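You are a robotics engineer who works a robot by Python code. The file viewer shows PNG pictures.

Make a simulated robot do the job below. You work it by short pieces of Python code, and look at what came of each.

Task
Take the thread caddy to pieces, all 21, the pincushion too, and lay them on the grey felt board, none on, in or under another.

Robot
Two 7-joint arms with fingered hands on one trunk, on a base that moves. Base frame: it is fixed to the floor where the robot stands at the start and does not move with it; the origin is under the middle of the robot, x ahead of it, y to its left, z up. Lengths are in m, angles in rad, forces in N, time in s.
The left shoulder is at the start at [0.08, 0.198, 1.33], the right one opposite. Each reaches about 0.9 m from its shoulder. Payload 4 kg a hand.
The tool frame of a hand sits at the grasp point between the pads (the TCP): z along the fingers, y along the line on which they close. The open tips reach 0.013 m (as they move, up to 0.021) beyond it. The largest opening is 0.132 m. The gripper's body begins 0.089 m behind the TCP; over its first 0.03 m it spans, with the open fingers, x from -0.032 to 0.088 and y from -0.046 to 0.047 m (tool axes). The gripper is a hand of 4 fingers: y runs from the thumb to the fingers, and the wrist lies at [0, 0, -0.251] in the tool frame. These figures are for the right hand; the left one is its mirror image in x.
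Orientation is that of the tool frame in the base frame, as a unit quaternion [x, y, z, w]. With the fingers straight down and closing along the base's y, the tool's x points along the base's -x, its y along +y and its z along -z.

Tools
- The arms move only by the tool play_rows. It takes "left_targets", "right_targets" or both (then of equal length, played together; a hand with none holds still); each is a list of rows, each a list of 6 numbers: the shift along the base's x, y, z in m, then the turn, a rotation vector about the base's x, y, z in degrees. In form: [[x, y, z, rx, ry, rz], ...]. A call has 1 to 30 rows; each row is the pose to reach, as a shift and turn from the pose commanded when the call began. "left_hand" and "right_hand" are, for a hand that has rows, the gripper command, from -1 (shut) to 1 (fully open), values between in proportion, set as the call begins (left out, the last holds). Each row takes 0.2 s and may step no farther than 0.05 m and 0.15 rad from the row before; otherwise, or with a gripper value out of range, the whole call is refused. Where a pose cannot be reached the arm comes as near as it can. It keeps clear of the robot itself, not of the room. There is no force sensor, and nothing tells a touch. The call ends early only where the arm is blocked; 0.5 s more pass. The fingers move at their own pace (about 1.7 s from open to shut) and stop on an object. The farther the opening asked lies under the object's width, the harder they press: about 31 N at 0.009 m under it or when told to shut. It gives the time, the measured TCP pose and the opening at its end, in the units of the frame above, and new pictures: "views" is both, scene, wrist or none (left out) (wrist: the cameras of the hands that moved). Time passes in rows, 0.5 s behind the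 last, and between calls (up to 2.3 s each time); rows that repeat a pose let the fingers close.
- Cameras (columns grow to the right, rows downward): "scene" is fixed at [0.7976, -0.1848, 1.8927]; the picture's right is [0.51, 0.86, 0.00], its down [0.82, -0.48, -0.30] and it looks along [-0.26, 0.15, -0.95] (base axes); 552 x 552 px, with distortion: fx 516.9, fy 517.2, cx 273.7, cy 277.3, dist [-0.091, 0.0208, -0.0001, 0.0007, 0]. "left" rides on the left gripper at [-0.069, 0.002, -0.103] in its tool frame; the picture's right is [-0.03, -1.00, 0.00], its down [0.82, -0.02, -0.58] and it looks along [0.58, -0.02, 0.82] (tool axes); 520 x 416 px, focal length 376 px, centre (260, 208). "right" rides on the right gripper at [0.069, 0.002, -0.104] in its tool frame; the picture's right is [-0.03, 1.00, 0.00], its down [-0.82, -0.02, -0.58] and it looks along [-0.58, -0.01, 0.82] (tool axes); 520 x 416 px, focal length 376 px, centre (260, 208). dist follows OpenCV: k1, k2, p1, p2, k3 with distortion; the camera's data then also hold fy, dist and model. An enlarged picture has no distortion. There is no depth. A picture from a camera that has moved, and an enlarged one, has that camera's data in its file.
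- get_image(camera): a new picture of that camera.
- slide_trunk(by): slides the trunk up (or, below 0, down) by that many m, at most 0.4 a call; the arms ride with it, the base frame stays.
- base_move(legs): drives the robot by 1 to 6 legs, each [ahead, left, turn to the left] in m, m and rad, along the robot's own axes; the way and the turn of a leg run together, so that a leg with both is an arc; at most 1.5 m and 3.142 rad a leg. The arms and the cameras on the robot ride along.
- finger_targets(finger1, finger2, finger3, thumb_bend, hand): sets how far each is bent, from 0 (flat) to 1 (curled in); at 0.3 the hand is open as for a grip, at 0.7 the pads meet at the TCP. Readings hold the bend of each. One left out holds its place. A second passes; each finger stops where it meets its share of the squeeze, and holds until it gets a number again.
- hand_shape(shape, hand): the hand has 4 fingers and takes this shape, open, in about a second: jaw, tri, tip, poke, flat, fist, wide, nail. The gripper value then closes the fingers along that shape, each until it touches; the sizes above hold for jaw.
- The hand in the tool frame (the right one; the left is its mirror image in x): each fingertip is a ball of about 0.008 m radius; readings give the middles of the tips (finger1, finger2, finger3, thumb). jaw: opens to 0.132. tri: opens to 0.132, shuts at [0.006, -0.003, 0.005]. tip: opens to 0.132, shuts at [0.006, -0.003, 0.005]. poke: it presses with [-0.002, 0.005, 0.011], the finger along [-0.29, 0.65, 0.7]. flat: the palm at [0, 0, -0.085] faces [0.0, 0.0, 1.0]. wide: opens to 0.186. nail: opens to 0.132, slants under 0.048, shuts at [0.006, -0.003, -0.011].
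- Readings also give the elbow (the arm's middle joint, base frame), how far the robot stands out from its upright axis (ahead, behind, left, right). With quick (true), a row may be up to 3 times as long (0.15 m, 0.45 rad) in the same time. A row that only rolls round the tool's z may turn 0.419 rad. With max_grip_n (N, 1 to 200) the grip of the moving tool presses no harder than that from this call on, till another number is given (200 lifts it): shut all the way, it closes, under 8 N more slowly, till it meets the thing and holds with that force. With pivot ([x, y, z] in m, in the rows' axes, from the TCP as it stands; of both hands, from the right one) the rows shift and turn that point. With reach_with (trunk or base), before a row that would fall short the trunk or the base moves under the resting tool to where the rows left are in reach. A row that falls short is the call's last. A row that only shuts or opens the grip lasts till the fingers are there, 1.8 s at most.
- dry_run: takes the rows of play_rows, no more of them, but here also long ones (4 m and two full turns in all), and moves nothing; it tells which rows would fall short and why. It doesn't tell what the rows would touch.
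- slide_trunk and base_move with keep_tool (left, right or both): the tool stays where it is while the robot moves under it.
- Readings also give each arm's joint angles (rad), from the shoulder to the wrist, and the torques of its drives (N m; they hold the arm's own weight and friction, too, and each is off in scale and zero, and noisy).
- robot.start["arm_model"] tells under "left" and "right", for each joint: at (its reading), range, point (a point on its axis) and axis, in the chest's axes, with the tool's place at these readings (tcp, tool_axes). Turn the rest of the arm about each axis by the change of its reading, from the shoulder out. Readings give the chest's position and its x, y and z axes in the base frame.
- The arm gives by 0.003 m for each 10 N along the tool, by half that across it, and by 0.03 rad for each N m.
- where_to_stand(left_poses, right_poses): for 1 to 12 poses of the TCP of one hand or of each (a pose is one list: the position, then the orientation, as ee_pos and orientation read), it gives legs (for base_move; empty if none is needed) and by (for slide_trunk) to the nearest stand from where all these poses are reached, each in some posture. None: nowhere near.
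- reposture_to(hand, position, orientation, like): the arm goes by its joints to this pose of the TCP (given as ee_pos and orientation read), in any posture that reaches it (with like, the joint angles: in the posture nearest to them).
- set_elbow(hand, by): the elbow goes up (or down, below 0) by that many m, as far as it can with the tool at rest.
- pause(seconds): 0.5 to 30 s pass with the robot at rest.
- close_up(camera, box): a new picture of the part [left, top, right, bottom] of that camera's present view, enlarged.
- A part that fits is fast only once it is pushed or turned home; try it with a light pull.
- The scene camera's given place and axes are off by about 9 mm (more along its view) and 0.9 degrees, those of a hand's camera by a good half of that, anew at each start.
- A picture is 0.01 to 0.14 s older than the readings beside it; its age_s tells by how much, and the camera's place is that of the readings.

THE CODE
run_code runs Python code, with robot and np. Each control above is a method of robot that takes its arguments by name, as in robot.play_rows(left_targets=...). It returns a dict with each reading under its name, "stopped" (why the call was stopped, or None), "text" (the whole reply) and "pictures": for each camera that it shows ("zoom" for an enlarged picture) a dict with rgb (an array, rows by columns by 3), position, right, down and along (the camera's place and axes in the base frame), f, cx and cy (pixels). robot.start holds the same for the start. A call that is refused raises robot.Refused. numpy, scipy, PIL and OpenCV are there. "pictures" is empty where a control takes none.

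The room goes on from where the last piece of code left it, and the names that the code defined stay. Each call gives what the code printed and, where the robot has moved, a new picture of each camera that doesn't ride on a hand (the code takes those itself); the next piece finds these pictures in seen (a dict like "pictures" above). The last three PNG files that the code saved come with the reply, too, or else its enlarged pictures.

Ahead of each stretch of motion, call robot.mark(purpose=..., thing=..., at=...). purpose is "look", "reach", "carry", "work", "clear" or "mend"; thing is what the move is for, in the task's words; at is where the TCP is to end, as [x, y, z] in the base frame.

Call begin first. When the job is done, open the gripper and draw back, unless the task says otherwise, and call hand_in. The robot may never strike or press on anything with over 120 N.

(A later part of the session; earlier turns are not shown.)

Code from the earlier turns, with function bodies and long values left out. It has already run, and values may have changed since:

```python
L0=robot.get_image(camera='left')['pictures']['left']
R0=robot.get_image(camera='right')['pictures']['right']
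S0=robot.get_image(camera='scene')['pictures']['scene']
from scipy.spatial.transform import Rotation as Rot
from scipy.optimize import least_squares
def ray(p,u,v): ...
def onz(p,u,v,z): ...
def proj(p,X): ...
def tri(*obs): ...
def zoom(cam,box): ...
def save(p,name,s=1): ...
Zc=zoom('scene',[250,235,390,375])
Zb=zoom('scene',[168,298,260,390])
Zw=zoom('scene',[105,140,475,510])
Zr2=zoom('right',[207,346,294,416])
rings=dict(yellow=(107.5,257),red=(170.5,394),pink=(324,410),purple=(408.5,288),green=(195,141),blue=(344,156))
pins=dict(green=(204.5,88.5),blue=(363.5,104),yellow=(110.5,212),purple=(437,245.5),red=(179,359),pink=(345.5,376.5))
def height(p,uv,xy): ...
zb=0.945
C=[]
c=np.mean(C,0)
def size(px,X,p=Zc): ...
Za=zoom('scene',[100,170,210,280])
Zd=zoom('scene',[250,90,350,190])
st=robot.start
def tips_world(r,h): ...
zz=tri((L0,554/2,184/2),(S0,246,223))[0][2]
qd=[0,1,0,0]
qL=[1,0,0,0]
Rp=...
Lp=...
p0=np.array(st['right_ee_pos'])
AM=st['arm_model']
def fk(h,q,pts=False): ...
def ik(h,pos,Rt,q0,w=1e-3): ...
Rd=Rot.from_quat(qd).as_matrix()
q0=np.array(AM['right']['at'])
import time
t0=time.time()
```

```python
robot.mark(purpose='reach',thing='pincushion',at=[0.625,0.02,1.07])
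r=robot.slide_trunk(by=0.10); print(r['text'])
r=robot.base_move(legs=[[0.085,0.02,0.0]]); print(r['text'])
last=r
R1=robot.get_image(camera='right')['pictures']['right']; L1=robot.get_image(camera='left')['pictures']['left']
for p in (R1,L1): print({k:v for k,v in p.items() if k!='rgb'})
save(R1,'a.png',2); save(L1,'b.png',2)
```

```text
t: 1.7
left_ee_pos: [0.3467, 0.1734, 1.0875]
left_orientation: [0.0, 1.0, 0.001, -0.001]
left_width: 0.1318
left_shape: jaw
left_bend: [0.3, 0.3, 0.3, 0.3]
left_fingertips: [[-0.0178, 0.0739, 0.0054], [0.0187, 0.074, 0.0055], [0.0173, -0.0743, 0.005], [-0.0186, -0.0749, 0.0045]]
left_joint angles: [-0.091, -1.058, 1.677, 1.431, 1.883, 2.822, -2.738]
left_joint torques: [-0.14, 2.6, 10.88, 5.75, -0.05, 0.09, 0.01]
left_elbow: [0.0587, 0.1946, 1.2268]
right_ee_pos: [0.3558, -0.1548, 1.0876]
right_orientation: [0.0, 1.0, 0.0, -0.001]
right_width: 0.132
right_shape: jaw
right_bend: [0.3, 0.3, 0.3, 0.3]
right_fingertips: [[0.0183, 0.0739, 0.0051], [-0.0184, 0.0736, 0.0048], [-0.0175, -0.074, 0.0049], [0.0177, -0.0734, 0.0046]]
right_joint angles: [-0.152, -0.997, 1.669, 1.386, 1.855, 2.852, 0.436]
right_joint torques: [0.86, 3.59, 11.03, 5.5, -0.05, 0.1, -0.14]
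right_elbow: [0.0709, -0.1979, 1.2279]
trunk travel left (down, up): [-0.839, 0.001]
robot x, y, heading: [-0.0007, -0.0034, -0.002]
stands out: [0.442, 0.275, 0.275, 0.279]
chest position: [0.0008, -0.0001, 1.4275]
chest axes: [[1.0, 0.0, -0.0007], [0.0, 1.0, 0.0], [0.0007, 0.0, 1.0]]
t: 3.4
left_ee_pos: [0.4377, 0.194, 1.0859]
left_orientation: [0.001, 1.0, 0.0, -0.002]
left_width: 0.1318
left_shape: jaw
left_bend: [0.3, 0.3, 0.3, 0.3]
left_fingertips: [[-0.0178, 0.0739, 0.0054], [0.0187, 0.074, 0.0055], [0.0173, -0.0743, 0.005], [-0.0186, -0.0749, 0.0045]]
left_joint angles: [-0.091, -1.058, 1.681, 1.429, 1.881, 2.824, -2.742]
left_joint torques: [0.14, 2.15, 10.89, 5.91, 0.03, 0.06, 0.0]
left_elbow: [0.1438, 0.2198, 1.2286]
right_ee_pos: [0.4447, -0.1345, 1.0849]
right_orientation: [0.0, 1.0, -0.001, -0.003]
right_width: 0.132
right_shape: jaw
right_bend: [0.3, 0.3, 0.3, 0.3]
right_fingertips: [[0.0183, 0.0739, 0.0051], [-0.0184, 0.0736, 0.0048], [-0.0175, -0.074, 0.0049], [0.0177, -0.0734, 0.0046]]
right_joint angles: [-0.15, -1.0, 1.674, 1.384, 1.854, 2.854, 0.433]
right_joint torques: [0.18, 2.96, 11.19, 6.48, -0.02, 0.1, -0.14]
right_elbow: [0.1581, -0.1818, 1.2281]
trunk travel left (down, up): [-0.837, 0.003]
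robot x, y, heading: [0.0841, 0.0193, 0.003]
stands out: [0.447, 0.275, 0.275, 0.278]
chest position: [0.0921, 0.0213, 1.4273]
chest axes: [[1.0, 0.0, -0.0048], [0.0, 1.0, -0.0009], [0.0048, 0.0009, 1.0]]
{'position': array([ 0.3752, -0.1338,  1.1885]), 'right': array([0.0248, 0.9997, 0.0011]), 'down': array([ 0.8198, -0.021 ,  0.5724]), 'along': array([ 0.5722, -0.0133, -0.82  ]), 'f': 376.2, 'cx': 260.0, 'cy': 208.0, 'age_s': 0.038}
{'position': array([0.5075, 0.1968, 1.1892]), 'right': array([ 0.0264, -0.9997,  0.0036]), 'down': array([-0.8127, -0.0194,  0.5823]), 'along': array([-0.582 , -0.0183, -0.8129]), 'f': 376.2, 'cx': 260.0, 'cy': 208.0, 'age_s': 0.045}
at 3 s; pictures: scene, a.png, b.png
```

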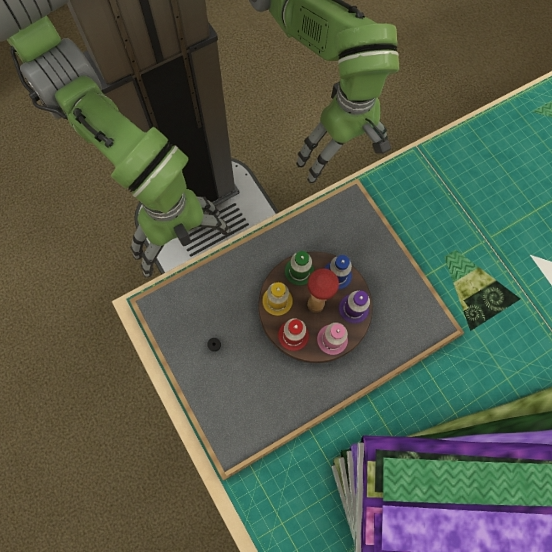

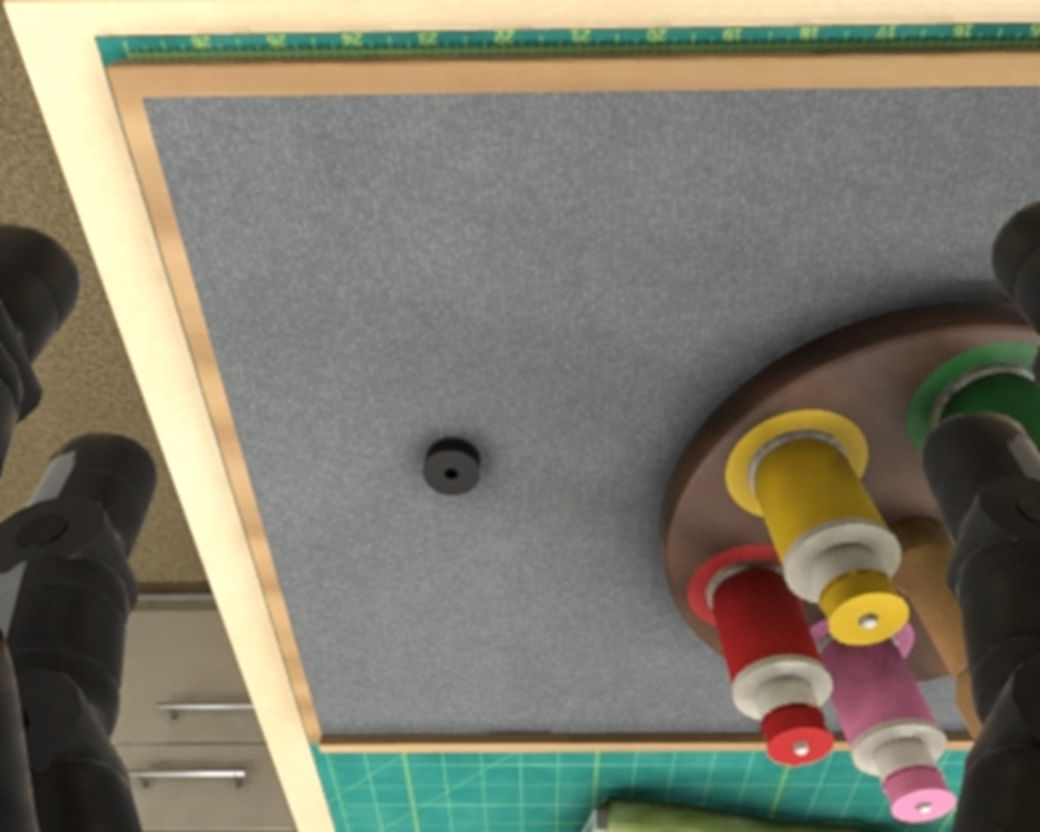

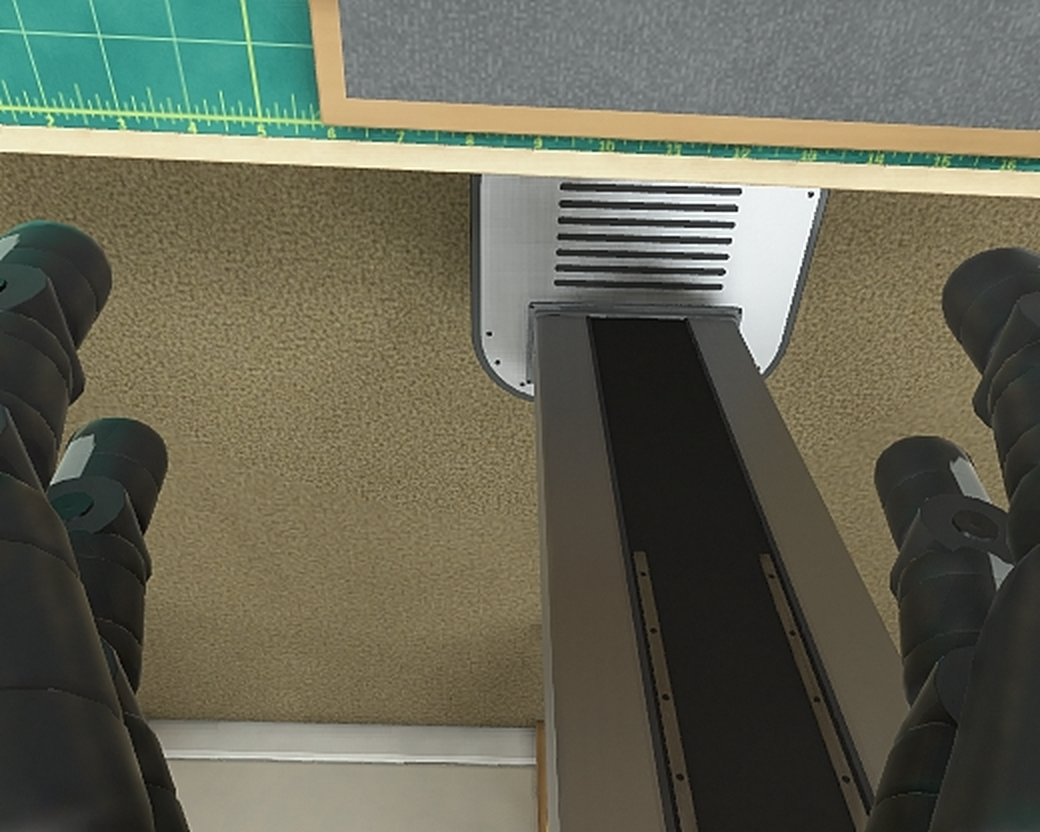

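```python
R1=robot.get_image(camera='right')['pictures']['right']; print({k:v for k,v in R1.items() if k!='rgb'})
Z1a=zoom('right',[340,196,510,332]); save(Z1a,'a.png',2)
Z1b=zoom('right',[330,272,510,416]); save(Z1b,'b.png',2)
Z1c=zoom('right',[182,198,269,268]); save(Z1c,'c.png',2)
for p in (Z1a,Z1b,Z1c): print({k:v for k,v in p.items() if k!='rgb'})
```

```text
{'position': array([ 0.3752, -0.1338,  1.1885]), 'right': array([0.0248, 0.9997, 0.0011]), 'down': array([ 0.8198, -0.021 ,  0.5724]), 'along': array([ 0.5722, -0.0133, -0.82  ]), 'f': 376.2, 'cx': 260.0, 'cy': 208.0, 'age_s': 0.038}
{'position': array([ 0.3752, -0.1338,  1.1885]), 'right': array([0.0248, 0.9997, 0.0011]), 'down': array([ 0.8198, -0.021 ,  0.5724]), 'along': array([ 0.5722, -0.0133, -0.82  ]), 'f': 1150.6, 'cx': -244.7, 'cy': 36.7, 'age_s': 0.038}
{'position': array([ 0.3752, -0.1338,  1.1885]), 'right': array([0.0248, 0.9997, 0.0011]), 'down': array([ 0.8198, -0.021 ,  0.5724]), 'along': array([ 0.5722, -0.0133, -0.82  ]), 'f': 1086.7, 'cx': -202.2, 'cy': -184.9, 'age_s': 0.038}
{'position': array([ 0.3752, -0.1338,  1.1885]), 'right': array([0.0248, 0.9997, 0.0011]), 'down': array([ 0.8198, -0.021 ,  0.5724]), 'along': array([ 0.5722, -0.0133, -0.82  ]), 'f': 2235.5, 'cx': 465.0, 'cy': 59.4, 'age_s': 0.038}
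at 3 s; pictures: a.png, b.png, c.png
```

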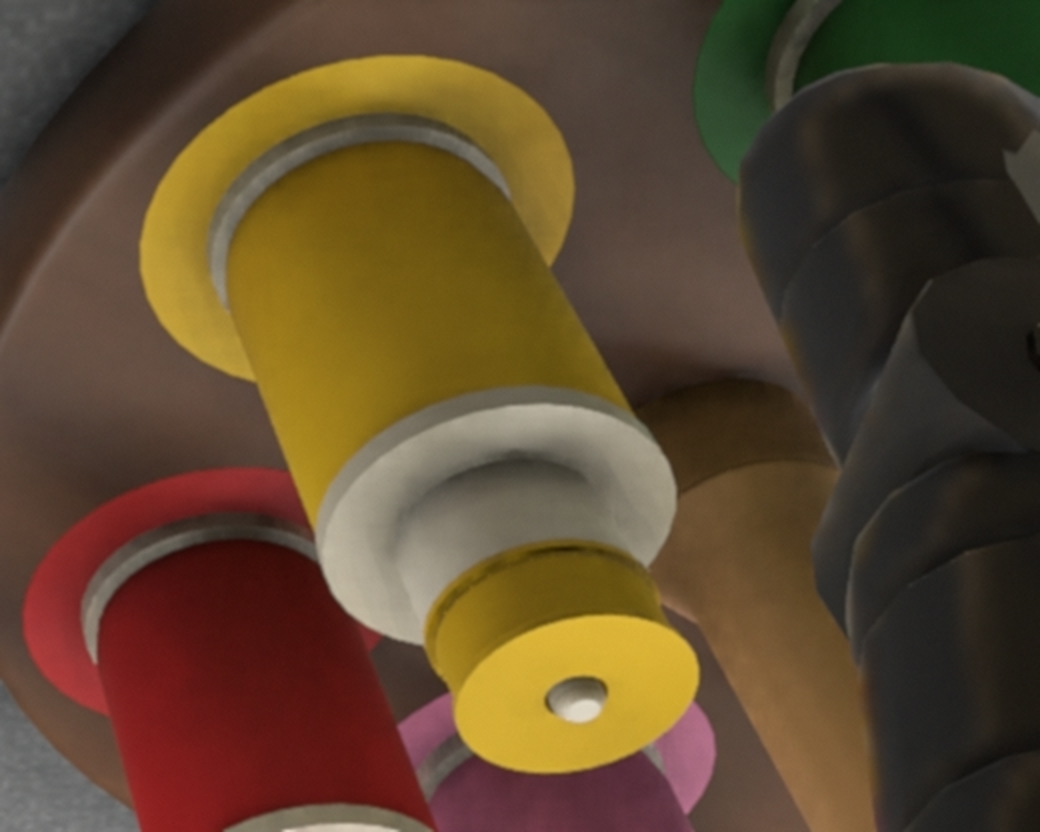

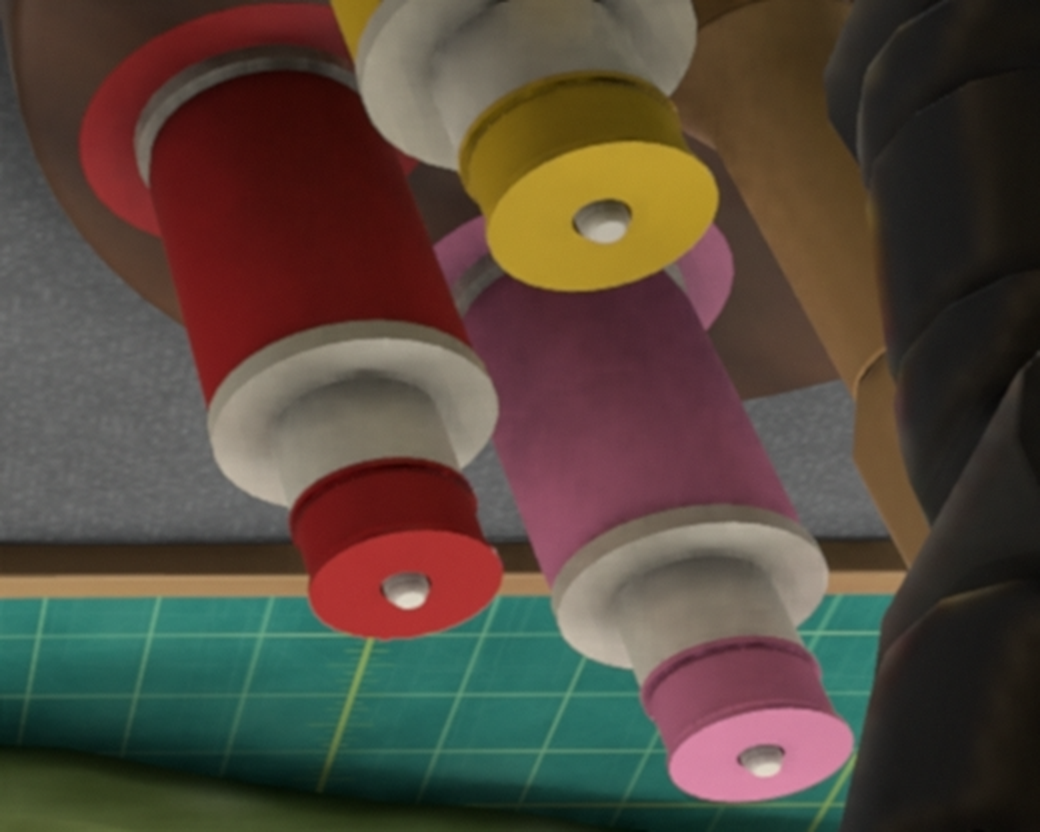

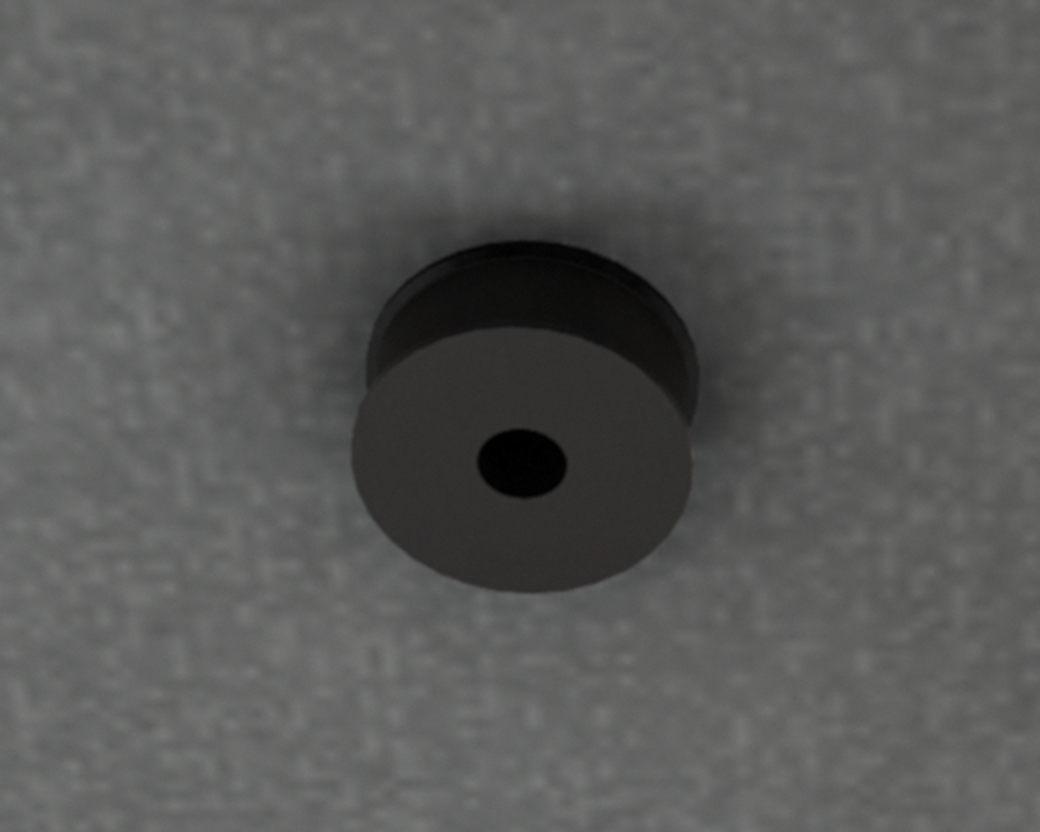

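```python
def tile(ps,n=2):
    ims=[p['rgb'] if isinstance(p,dict) else p for p in ps]
    rows=[np.hstack(ims[i:i+n]) for i in range(0,len(ims),n)]
    return np.vstack(rows)
boxes=[[0,96,110,184],[410,88,520,176],[0,196,110,284],[410,196,520,284]]
FR=[zoom('right',b) for b in boxes]; FL=[zoom('left',b) for b in boxes]
def gam(a,g=0.55): return (255*(a/255.)**g).astype(np.uint8)
save(gam(tile(FR)),'a.png'); save(gam(tile(FL)),'b.png')
print([(p['f'],p['cx'],p['cy']) for p in FR])
```

```text
[(1778.3, 1229.1, 529.5), (1778.3, -709.1, 567.3), (1778.3, 1229.1, 56.7), (1778.3, -709.1, 56.7)]
at 3 s; pictures: a.png, b.png
```

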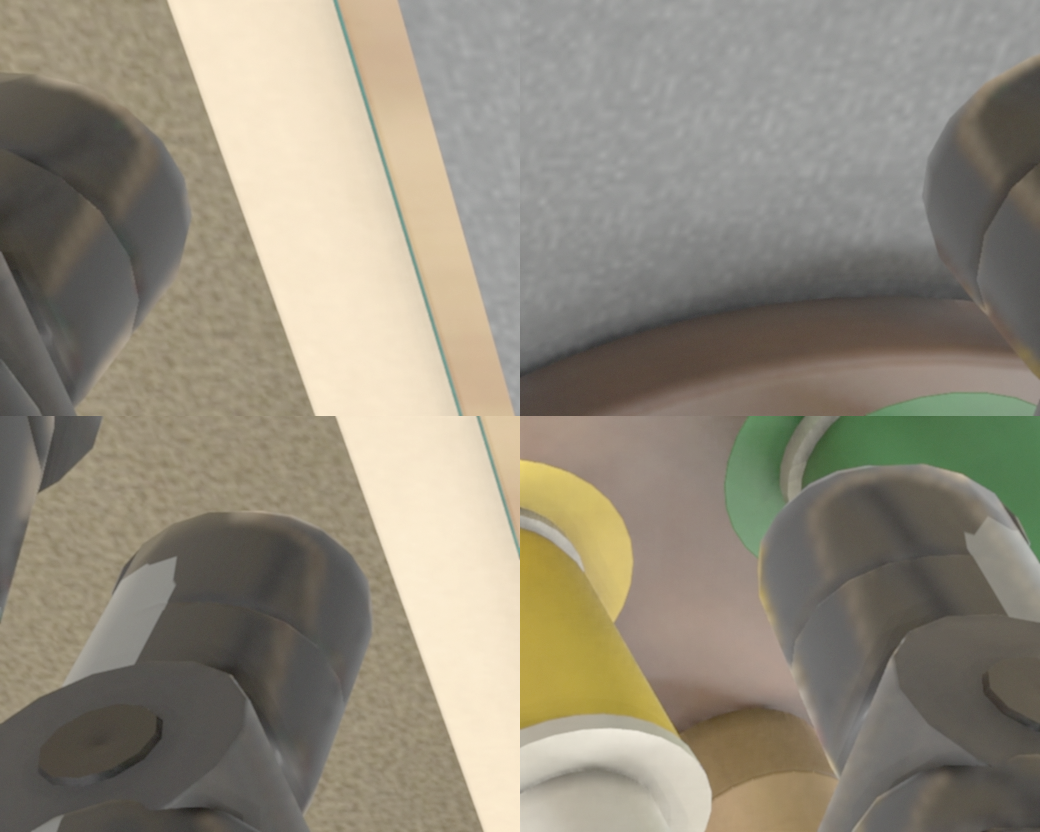

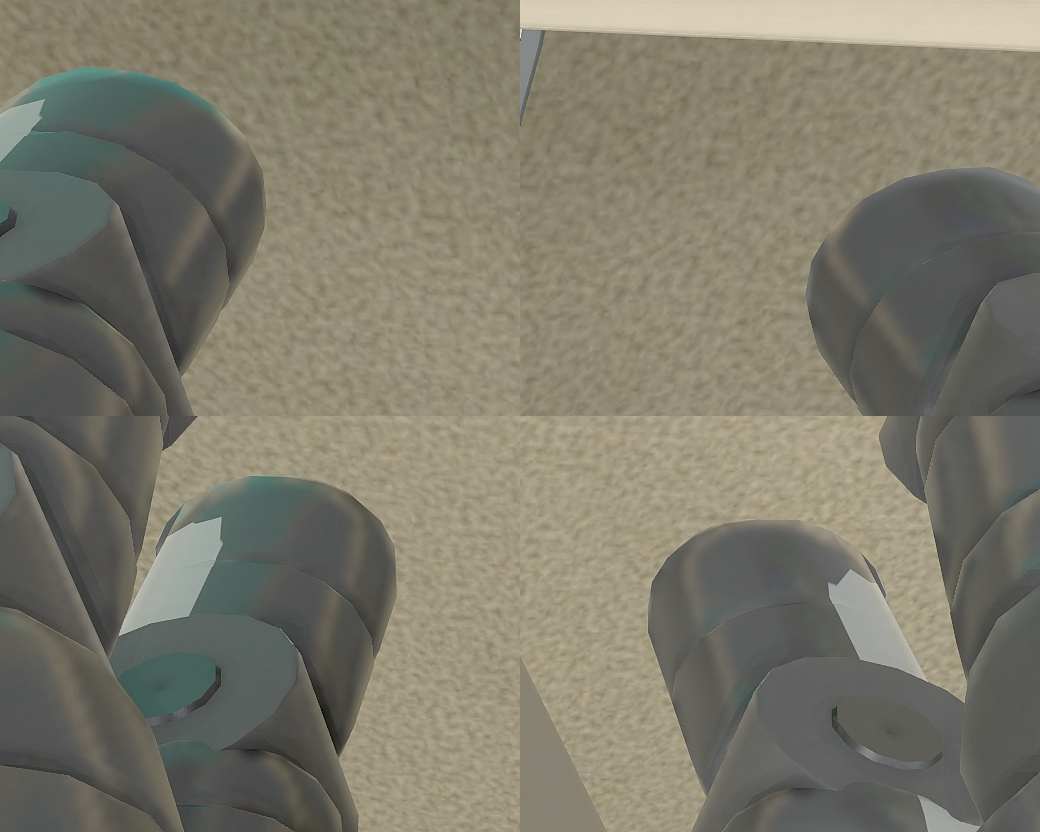

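```python
def meta(p): return {k:v for k,v in p.items() if k!='rgb'}
def camR(p):
    M=np.array([p['right'],p['down'],p['along']]).T
    u,_,vt=np.linalg.svd(M); return u@vt
MOUNT={'right':(np.array([0.069,0.002,-0.1037]),np.array([[-0.0267,0.9997,0.0002],[-0.817,-0.0217,-0.5763],[-0.5761,-0.0155,0.8172]]).T),
       'left':(np.array([-0.069,0.002,-0.1034]),np.array([[-0.0267,-0.9997,0.0002],[0.817,-0.0217,-0.5763],[0.5761,-0.0155,0.8172]]).T)}
def corr(p,d):
    R=camR(p); q=dict(p); q['position']=np.array(p['position'])+R@d[:3]
    R2=R@Rot.from_rotvec(d[3:6]).as_matrix(); q['right'],q['down'],q['along']=R2.T; return q
def intool(p,h):
    q=meta(p); q['position']=MOUNT[h][0]; q['right'],q['down'],q['along']=MOUNT[h][1].T; return q
OBS=[] # name, cam, picture, uv, sigma in full-view px, view id
def ob(n,cam,p,u,v,s=0.4): OBS.append((n,cam,meta(p),np.array([u,v],float),s))
ob('blk','scene',Zb,277.5,274.5,.15); ob('blk','right',Zr2,263.5,320.7,.2); ob('blk','right',Z1c,261,231.5,.2)
for k in pins: ob(k,'scene',Zc,*pins[k],.2)
ob('yellow','right',Z1a,289,353.5); ob('red','right',Z1b,203.5,298.5); ob('pink','right',Z1b,382,383.5)
ob('cNR','scene',Zw,50,238,.6); ob('cNR','right',R0,85,245.5,.8); ob('cNR','right',R1,71.5,49,.8)
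ob('cNL','scene',Zw,372,68,.6); ob('cNL','left',L1,173,49,.8)
for k in rings: ob('r_'+k,'scene',Zc,*rings[k],.3)
ob('r_yellow','right',Z1a,179,110,.8)
TAN=[('right',0,(.018,-.074),190,73),('right',1,(.018,.074),403,None),('right',2,(-.018,-.074),371,95),('right',3,(-.018,.074),239,48),
     ('left',0,(-.018,.074),266,68),('left',1,(-.018,-.074),286,167),('left',2,(.018,.074),396,60),('left',3,(.018,-.074),128,103)]
FEAT=[('right',2,(-.018,-.074),0,(176,141)),('right',3,(-.018,.074),0,(469,102)),('left',2,(.018,.074),0,(221,101)),('left',3,(.018,-.074),0,(330,153)),('left',0,(-.018,.074),0,(45,99)),
      ('right',2,(-.018,-.074),1,(98,324)),('left',2,(.018,.074),1,(163,270)),('left',3,(.018,-.074),1,(371,315))]
FT={'right':[intool(p,'right') for p in FR],'left':[intool(p,'left') for p in FL]}
order=['yellow','red','pink','purple','blue','green']
SCN_TIPS=[(meta(Za),tips_world(st,'right')[1],(984/2,497/2)),(meta(Za),tips_world(st,'right')[2],(296/2,862/2)),(meta(Za),tips_world(st,'right')[3],(199/2,712/2)),
          (meta(Zd),tips_world(st,'left')[2],(180/2,772/2)),(meta(Zd),tips_world(st,'left')[3],(281/2,924/2))]
F0={'scene':516.9,'right':376.2,'left':376.2}
def BA(verbose=True):
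    global CAL,PT,CAD
    free=sorted({o[0] for o in OBS if o[0] not in order and not o[0].startswith('r_')})
    views=sorted({(o[1],)+tuple(np.round(o[2]['position'],4)) for o in OBS if o[1]!='scene'})
    def unpack(x):
        cal=dict(scene=x[0:6],right=x[6:12],left=x[12:18]); cad=x[18:24]; fx=x[24:33]
        pt={n:x[33+3*i:36+3*i] for i,n in enumerate(free)}
        for i,k in enumerate(order):
            a=cad[3]+i*np.pi/3; xy=cad[:2]+cad[2]*np.array([np.cos(a),np.sin(a)])
            pt[k]=np.r_[xy,cad[4]]; pt['r_'+k]=np.r_[xy,cad[5]]
        vv={v:x[33+3*len(free)+6*i:39+3*len(free)+6*i] for i,v in enumerate(views)}
        return cal,cad,fx,pt,vv
    def f(x,det=False):
        cal,cad,fx,pt,vv=unpack(x); e=[]; lab=[]
        for n,cam,p,uv,s in OBS:
            d=cal[cam]+(vv[(cam,)+tuple(np.round(p['position'],4))] if cam!='scene' else 0)
            r=(proj(corr(p,d),pt[n])-uv)*F0[cam]/p['f']; e+=list(r/s)
            if det and np.abs(r/s).max()>2: print('  res',n,cam,r)
        for h,i,xy,u,v in TAN:
            p=corr(FT[h][i],cal[h]); X=np.array([xy[0],xy[1]+np.sign(xy[1])*fx[1],0.005+fx[2]]); q=(X-p['position'])@camR(p)
            a=(u-p['cx'])/p['f']; e.append((abs(q[0]-a*q[2])/np.hypot(1,a)-fx[0])/0.0004)
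            if v is not None:
                a=(v-p['cy'])/p['f']; e.append((abs(q[1]-a*q[2])/np.hypot(1,a)-fx[0])/0.0005)
        for h,i,xy,j,uv in FEAT:
            p=corr(FT[h][i],cal[h]); o=fx[3+3*j:6+3*j]
            X=np.array([xy[0]+o[0]*(1 if h=='right' else -1),xy[1]+np.sign(xy[1])*o[1],0.005+o[2]])
            e+=list((proj(p,X)-uv)/5)
        for p,X,uv in SCN_TIPS: e+=list((proj(corr(p,cal['scene']),X)-uv)/4)
        e+=list(cal['scene']/[.007,.007,.012,.012,.012,.012])
        for h in ('right','left'): e+=list(cal[h]/[.004,.004,.006,.007,.007,.007])
        e+=[(fx[0]-0.0085)/0.001,fx[1]/0.0007,fx[2]/0.001,(fx[3]-.007)/.003,(fx[4]-.003)/.01,fx[5]/.01,(fx[6]-.009)/.002,fx[7]/.01,(fx[8]+.016)/.01]
        e+=[(pt['cNR'][2]-pt['cNL'][2])/0.0002]
        for v in vv.values(): e+=list(v/[.0006,.0006,.0006,.001,.001,.001])
        return np.array(e)
    x0=np.r_[np.zeros(18),0.625,0.02,0.073,-2.2,1.03,0.945,0.0085,0,0,.007,.003,0,.009,0,-.016]
    for n in free:
        os=[(o[2],*o[3]) for o in OBS if o[0]==n]; x0=np.r_[x0,tri(*os)[0]]
    x0=np.r_[x0,np.zeros(6*len(views))]
    s=least_squares(f,x0,x_scale=0.01,loss='soft_l1',f_scale=2.0)
    CAL,CAD,fx,PT,vv=unpack(s.x); sd=np.sqrt(np.diag(np.linalg.inv(s.jac.T@s.jac)))
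    if verbose:
        f(s.x,True); print('cost',2*s.cost,len(s.fun)-len(s.x)); print(CAL,'\nsd',sd[:18]); print('caddy',CAD,sd[18:24]); print('fx',fx)
        for n in free+order: print(n,PT[n])
BA()
def C(p,cam): return corr(p,CAL[cam])
```

```text
res r_yellow right [0.1695 2.4244]
cost 54.36468980606307 75
{'scene': array([ 0.0065, -0.0105,  0.0007, -0.002 ,  0.0132,  0.006 ]), 'right': array([-0.0013, -0.0007,  0.0124,  0.0011, -0.0086, -0.0012]), 'left': array([-0.0014, -0.0012,  0.0012,  0.002 ,  0.0001, -0.0021])} 
sd [0.0034 0.0037 0.0032 0.0037 0.0032 0.0027 0.0007 0.0009 0.0011 0.0036 0.0044 0.002  0.0009 0.0011 0.0012 0.0056 0.0057 0.0019]
caddy [ 0.6258  0.0326  0.0741 -2.2164  1.0141  0.9339] [0.001  0.0009 0.0003 0.003  0.0015 0.002 ]
fx [ 0.0087 -0.0001 -0.0005  0.0084  0.0006 -0.0033  0.0086 -0.0044 -0.0212]
blk [ 0.59   -0.1723  0.9225]
cNL [0.4445 0.2554 0.9121]
cNR [ 0.4343 -0.2638  0.9121]
yellow [ 0.5812 -0.0266  1.0141]
red [ 0.6548 -0.0357  1.0141]
pink [0.6994 0.0235 1.0141]
purple [0.6704 0.0918 1.0141]
blue [0.5969 0.1008 1.0141]
green [0.5522 0.0416 1.0141]
at 3 s; pictures: none, as the robot has not moved
```

```python
CMD={}
def rd_pose(r,h): return np.array(r[h+'_ee_pos']),Rot.from_quat(r[h+'_orientation'])
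for h in ('left','right'): CMD[h]=list(rd_pose(last,h))
CMD['right'][0]=np.array([0.4448,-0.1350,1.085])
RD=Rot.from_quat([0,1,0,0])
def Y(yaw,tilt=None):
    R=Rot.from_euler('z',yaw,degrees=True)*RD
    return R if tilt is None else Rot.from_rotvec(tilt,degrees=True)*R
def G(w): return float(np.clip(w/0.066-1,-1,1))
def mkpath(h,wps,start=None,blend=0.02):
    """wps: (pos, rot or None, step per row). Rounded corners, eased speed; returns absolute poses."""
    p0,R0_=start if start is not None else CMD[h]
    P=[np.array(p0,float)];Rs=[R0_];V=[]
    for w in wps:
        P.append(np.array(w[0],float)); Rs.append(w[1] if w[1] is not None else Rs[-1]); V.append(w[2] if len(w)>2 else 0.04)
    T=[0]
    for i in range(len(V)):
        T.append(T[-1]+max(np.linalg.norm(P[i+1]-P[i])/V[i],(Rs[i+1]*Rs[i].inv()).magnitude()/0.135,1e-3))
    def at(t):
        t=min(max(t,0),T[-1]); i=min(np.searchsorted(T,t,side='right')-1,len(V)-1); a=(t-T[i])/(T[i+1]-T[i])
        return P[i]+a*(P[i+1]-P[i]),(Rot.from_rotvec(a*(Rs[i+1]*Rs[i].inv()).as_rotvec())*Rs[i]*R0_.inv()).as_rotvec()
    w=1.0; n=int(np.ceil(T[-1]+w)); out=[]
    for k in range(1,n+1):
        t=k*(T[-1]+w)/n; s=[at(t-w*u) for u in np.linspace(0,1,9)]
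        out.append((np.mean([a for a,b in s],0),Rot.from_rotvec(np.mean([b for a,b in s],0))*R0_))
    return out
def torows(h,poses):
    p0,R0_=CMD[h]
    return [[round(float(v),5) for v in np.r_[p-p0,(R*R0_.inv()).as_rotvec(degrees=True)]] for p,R in poses]
def show(r,h):
    p,R=rd_pose(r,h)
    print(h,'t',r['t'],'pos',p,'err',(p-CMD[h][0]).round(4),'rot err',(R*CMD[h][1].inv()).as_rotvec(degrees=True).round(2),'w',r[h+'_width'],'stopped',r['stopped'],'chest z',r['chest position'][2])
    print('   q',r[h+'_joint angles'],'tau',r[h+'_joint torques'])
def play(paths,grips={},**kw):
    global last
    n=max(len(v) for v in paths.values()); a={}
    for h,v in paths.items():
        a[h+'_targets']=torows(h,list(v)+[v[-1]]*(n-len(v)))
        if grips.get(h) is not None: a[h+'_hand']=grips[h]
    r=robot.play_rows(**a,**kw); last=r
    for h,v in paths.items(): CMD[h]=[v[-1][0].copy(),v[-1][1]]; show(r,h)
    if r['stopped']: print(r['text']); raise RuntimeError('stopped')
    return r
def dry(h,poses):
    t=robot.dry_run(**{h+'_targets':torows(h,poses)})['text']; return t.split('\n')[0]
def go(h,wps,g=None,**kw):
    ps=mkpath(h,wps); t=dry(h,ps)
    if 'every row is in reach' not in t: raise RuntimeError(t)
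    return play({h:ps},{h:g},**kw)
def grip(h,g,n=1,**kw): return play({h:[tuple(CMD[h])]*n},{h:g},**kw)
def pic(cam): return robot.get_image(camera=cam)['pictures'][cam]
def zat(cam,X,half,p=None):
    p=p or pic(cam); u,v=proj(C(p,cam),X); W,H=(552,552) if cam=='scene' else (520,416)
    hw=half; hh=half*H/W; u=np.clip(u,hw,W-hw); v=np.clip(v,hh,H-hh)
    return zoom(cam,[round(u-hw),round(v-hh),round(u+hw),round(v+hh)])
go('right',[([0.50,-0.02,1.085],Y(0),0.04),([0.545,0.028,1.088],Y(0),0.03)],g=G(0.10))
R2=pic('right'); print(meta(R2)); save(R2,'a.png',2)
```

```text
right t 5.3 pos [0.5407 0.0282 1.0895] err [-0.0043  0.0002  0.0015] rot err [-0.11 -0.34 -0.  ] w 0.0974 stopped None chest z 1.4288
   q [-0.501, -0.19, 1.37, 0.866, 1.913, 2.786, 0.846] tau [0.11, 12.28, 11.71, 5.71, 0.16, -0.09, -0.04]
{'position': array([0.4705, 0.0285, 1.1938]), 'right': array([0.0269, 0.9997, 0.0004]), 'down': array([ 0.8131, -0.0221,  0.5818]), 'along': array([ 0.5815, -0.0154, -0.8134]), 'f': 376.2, 'cx': 260.0, 'cy': 208.0, 'age_s': 0.024}
at 5 s; pictures: scene, a.png
```

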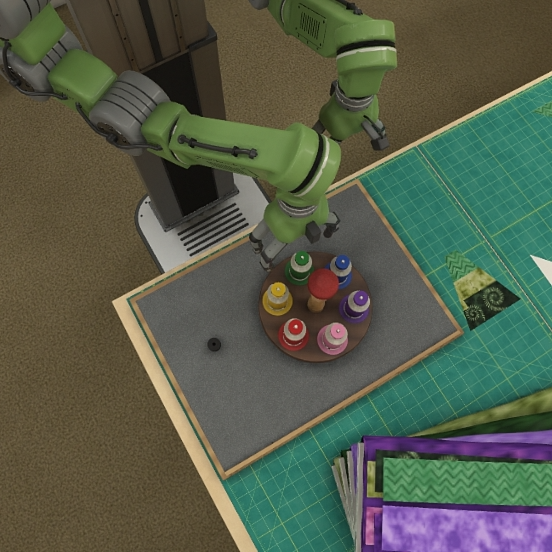

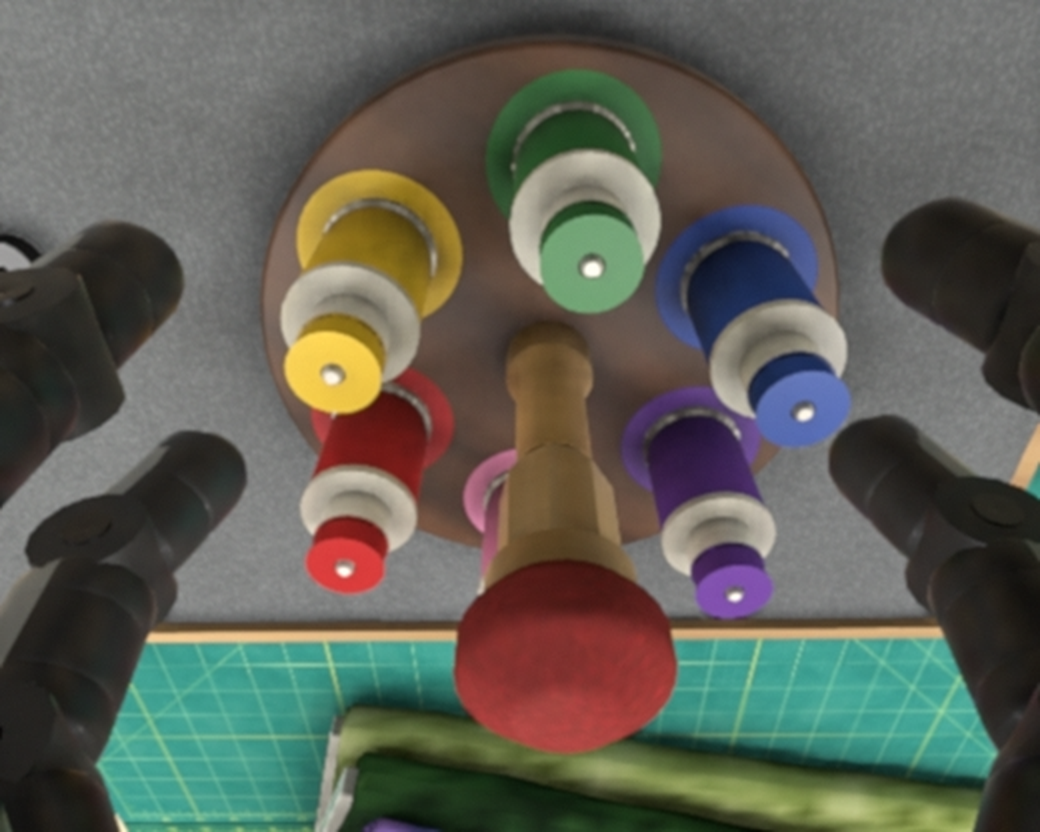

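```python
Z2a=zoom('right',[140,20,440,260]); save(Z2a,'a.png',2)
Z2b=zoom('right',[140,150,420,374]); save(Z2b,'b.png',2)
Z2c=zoom('right',[212,210,352,322]); save(Z2c,'c.png',2)
```

```text
at 5 s; pictures: a.png, b.png, c.png
```

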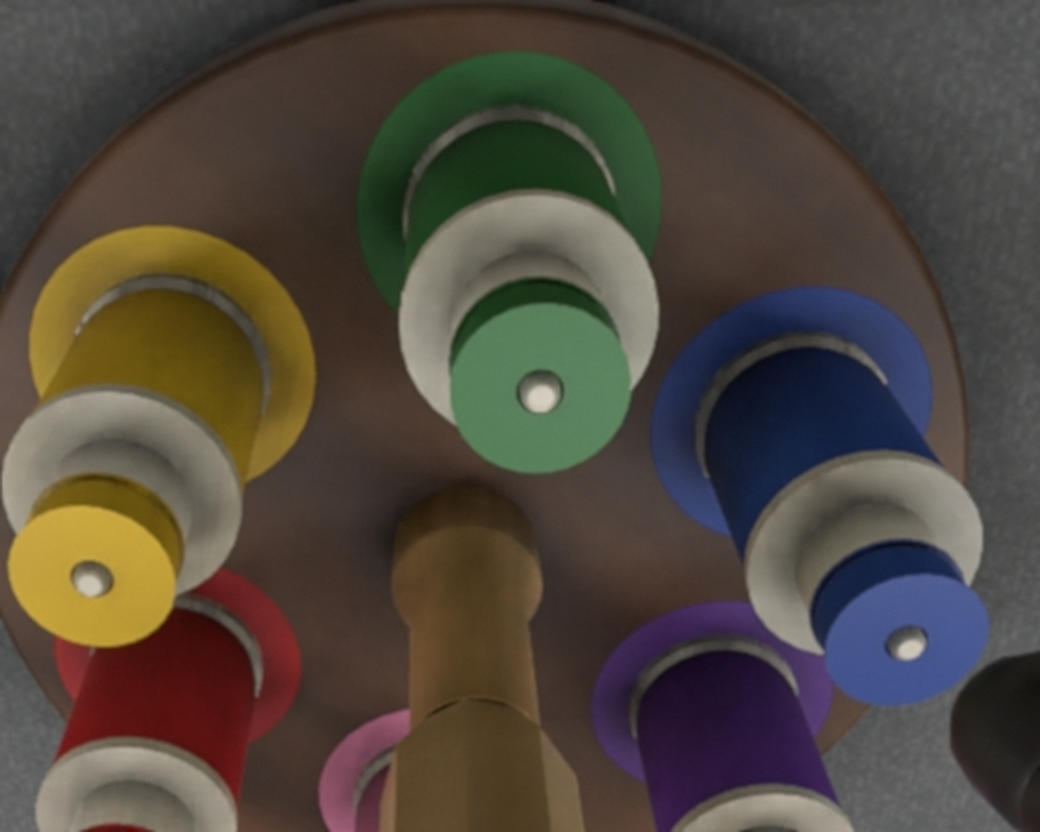

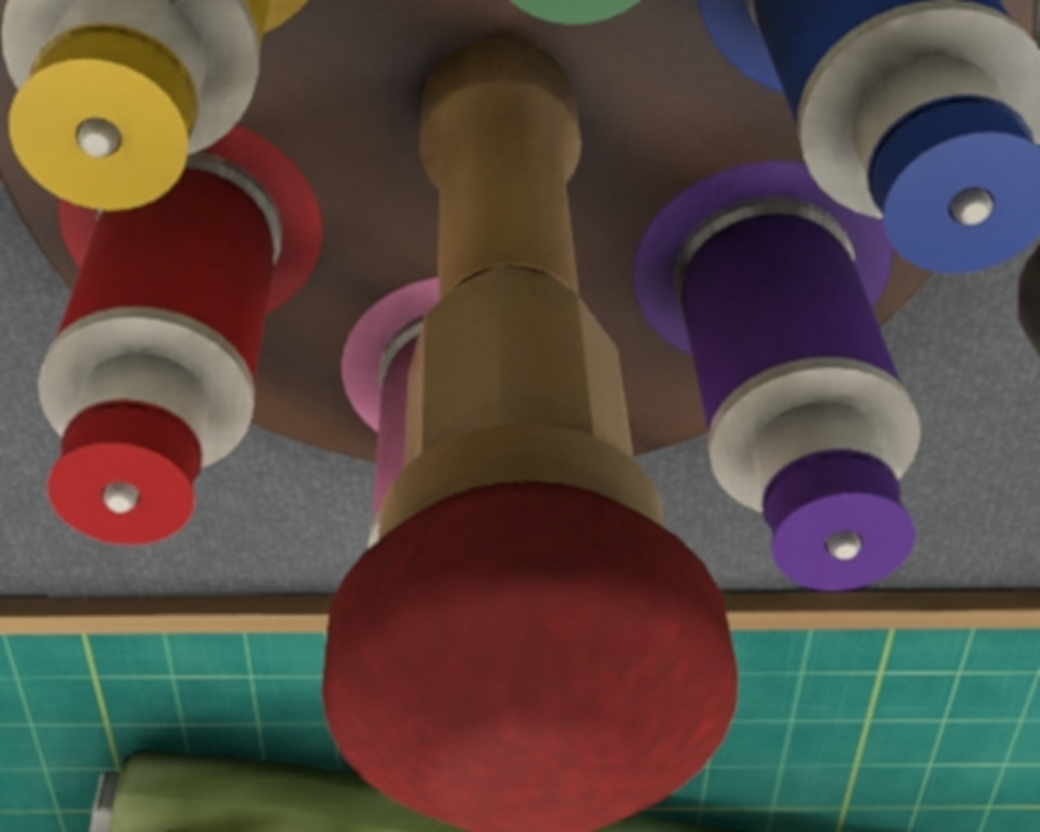

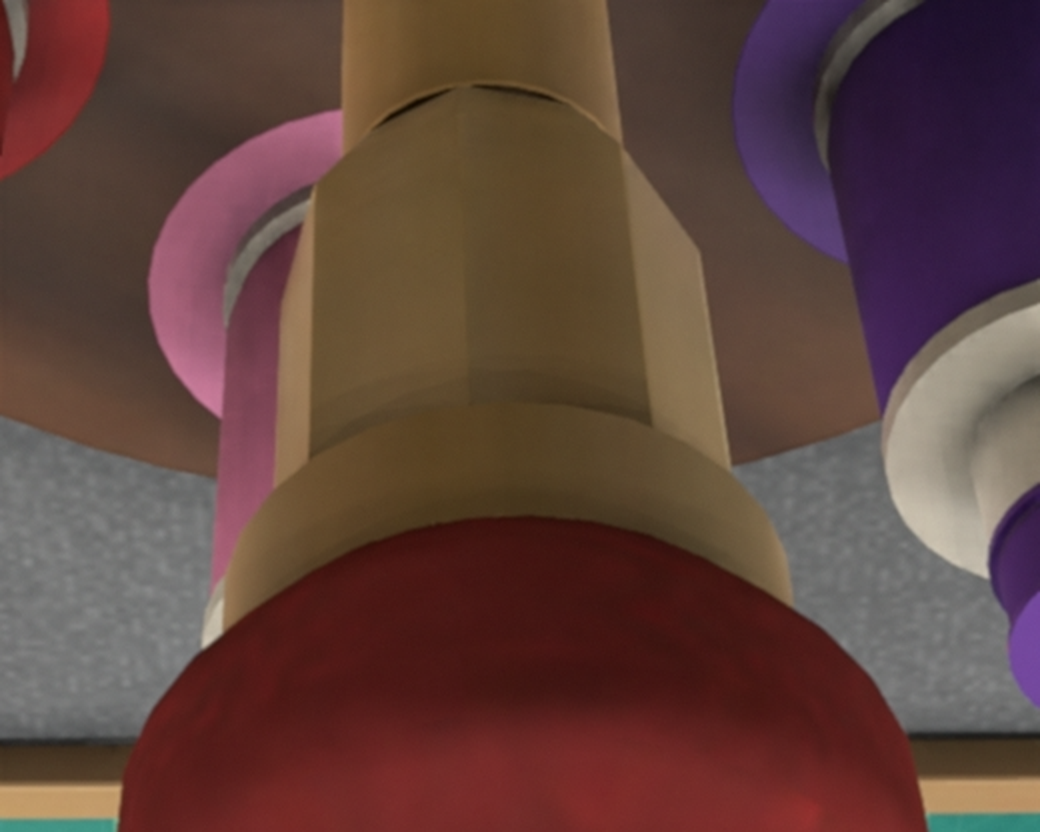

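```python
ob('green','right',Z2a,540/2,398/2,.3); ob('blue','right',Z2a,908/2,648/2,.3); ob('yellow','right',Z2b,96/2,143/2,.3); ob('red','right',Z2b,119/2,502/2,.3); ob('purple','right',Z2b,845/2,550/2,.3)
OBS[:]=[o for o in OBS if not (o[0]=='r_yellow' and o[1]=='right')]
BA()
def fitcirc(p,cam,pts,xy,r0,z0,fixr=False,s=2):
    pc=C(p,cam)
    def f(x):
        e=[np.linalg.norm(onz(pc,u/s,v/s,x[1])[:2]-xy)-x[0] for u,v in pts]
        return np.r_[e,(x[0]-r0)*(10 if fixr else 0.001)]
    x=least_squares(f,[r0,z0],x_scale=0.01); return x.x.round(4),np.abs(x.fun).max().round(4)
cxy=CAD[:2]
print('ring',fitcirc(Z2a,'right',[(510,52),(358,205),(661,195)],PT['green'][:2],.028,.935))
print('ring',fitcirc(Z1a,'right',[(410,55),(140,255),(575,185),(240,378)],PT['yellow'][:2],.028,.935))
print('spool top',fitcirc(Z1a,'right',[(530,404),(325,558),(677,505),(415,641)],PT['yellow'][:2],.02,.985))
print('spool top flange low',fitcirc(Z1a,'right',[(530,385),(315,545)],PT['yellow'][:2],.02,.985,True))
print('spool top',fitcirc(Z2a,'right',[(530,194),(400,320),(659,312),(450,420)],PT['green'][:2],.02,.985))
print('peg foot',fitcirc(Z1a,'right',[(520,460),(397,550),(612,515)],PT['yellow'][:2],.012,.985))
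print('bob low',fitcirc(Z1a,'right',[(560,538),(425,640),(655,590)],PT['yellow'][:2],.012,1.0))
print('bob top',fitcirc(Z1a,'right',[(600,615),(455,712),(699,675),(555,773)],PT['yellow'][:2],.012,1.01))
print('bob top',fitcirc(Z2a,'right',[(540,302),(451,388),(630,385),(540,473)],PT['green'][:2],.012,1.01))
print('base top',fitcirc(R2,'right',[(560,42),(265,300),(836,290),(470,545),(640,541)],cxy,.107,.935))
print('post foot top',fitcirc(Z2b,'right',[(500,82),(420,140),(582,140)],cxy,.016,.95))
print('seam',fitcirc(Z2c,'right',[(480,82),(372,132),(605,130)],cxy,.012,1.0))
print('oct low',fitcirc(Z2c,'right',[(460,88),(317,186),(622,148),(699,250),(283,300)],cxy,.016,1.0))
print('cup low',fitcirc(Z2c,'right',[(510,402),(300,462),(730,467),(235,560),(785,550)],cxy,.02,1.04))
print('cushion low',fitcirc(Z2c,'right',[(520,517),(300,577),(750,577),(200,652),(860,660)],cxy,.024,1.05))
print('cushion high',fitcirc(R2,'right',[(455,668),(677,665),(565,752),(490,727),(640,727)],cxy,.024,1.07))
print('felt?',fitcirc(Z1c,'right',[(530,240),(366,365),(699,380)],PT['blk'][:2],.0125,.91), fitcirc(Z1c,'right',[(520,327),(351,455),(692,465),(530,593)],PT['blk'][:2],.0125,.92))
print('base low',fitcirc(R1,'right',[(960,303),(850,320),(750,383),(661,530)],cxy,.107,.91))
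```

```text
res cNL scene [ 0.1337 -1.5272]
cost 118.83180376758308 83
{'scene': array([ 0.0075, -0.0048, -0.0057,  0.004 ,  0.0134,  0.0018]), 'right': array([-0.0024,  0.0078,  0.0062,  0.0025, -0.0039, -0.0008]), 'left': array([-0.0014,  0.0075, -0.0053,  0.0047, -0.0018, -0.0029])} 
sd [0.0031 0.004  0.0028 0.004  0.003  0.0023 0.0005 0.0008 0.0012 0.0024 0.0027 0.0018 0.001  0.0011 0.0013 0.006  0.0057 0.002 ]
caddy [ 0.629   0.0316  0.0737 -2.2135  1.0247  0.9483] [0.0009 0.0006 0.0002 0.0023 0.0015 0.0018]
fx [ 0.0009 -0.0052  0.0017  0.0054  0.0006 -0.0135  0.0073 -0.0059 -0.0332]
blk [ 0.5935 -0.1721  0.9323]
cNL [0.4426 0.2561 0.9212]
cNR [ 0.4384 -0.2641  0.9212]
yellow [ 0.5848 -0.0274  1.0247]
red [ 0.658  -0.0361  1.0247]
pink [0.7021 0.0229 1.0247]
purple [0.6731 0.0907 1.0247]
blue [0.5999 0.0994 1.0247]
green [0.5558 0.0404 1.0247]
ring (array([0.0283, 0.9468]), np.float64(0.0001))
ring (array([0.029, 0.942]), np.float64(0.0003))
spool top (array([0.0199, 0.9977]), np.float64(0.0005))
spool top flange low (array([0.02  , 0.9946]), np.float64(0.0002))
spool top (array([0.0198, 1.0018]), np.float64(0.0))
peg foot (array([0.0123, 0.999 ]), np.float64(0.0007))
bob low (array([0.0125, 1.011 ]), np.float64(0.0003))
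bob top (array([0.0127, 1.0221]), np.float64(0.0002))
bob top (array([0.0125, 1.0258]), np.float64(0.0003))
base top (array([0.1079, 0.9443]), np.float64(0.001))
post foot top (array([0.016 , 0.9638]), np.float64(0.0001))
seam (array([0.0116, 1.0145]), np.float64(0.0002))
oct low (array([0.0167, 1.0233]), np.float64(0.0013))
cup low (array([0.0196, 1.0593]), np.float64(0.0003))
cushion low (array([0.0239, 1.0744]), np.float64(0.0005))
cushion high (array([0.0252, 1.0901]), np.float64(0.0016))
felt? (array([0.0127, 0.9207]), np.float64(0.0007)) (array([0.0126, 0.9312]), np.float64(0.0007))
base low (array([0.108 , 0.9209]), np.float64(0.0019))
at 5 s; pictures: none, as the robot has not moved
```

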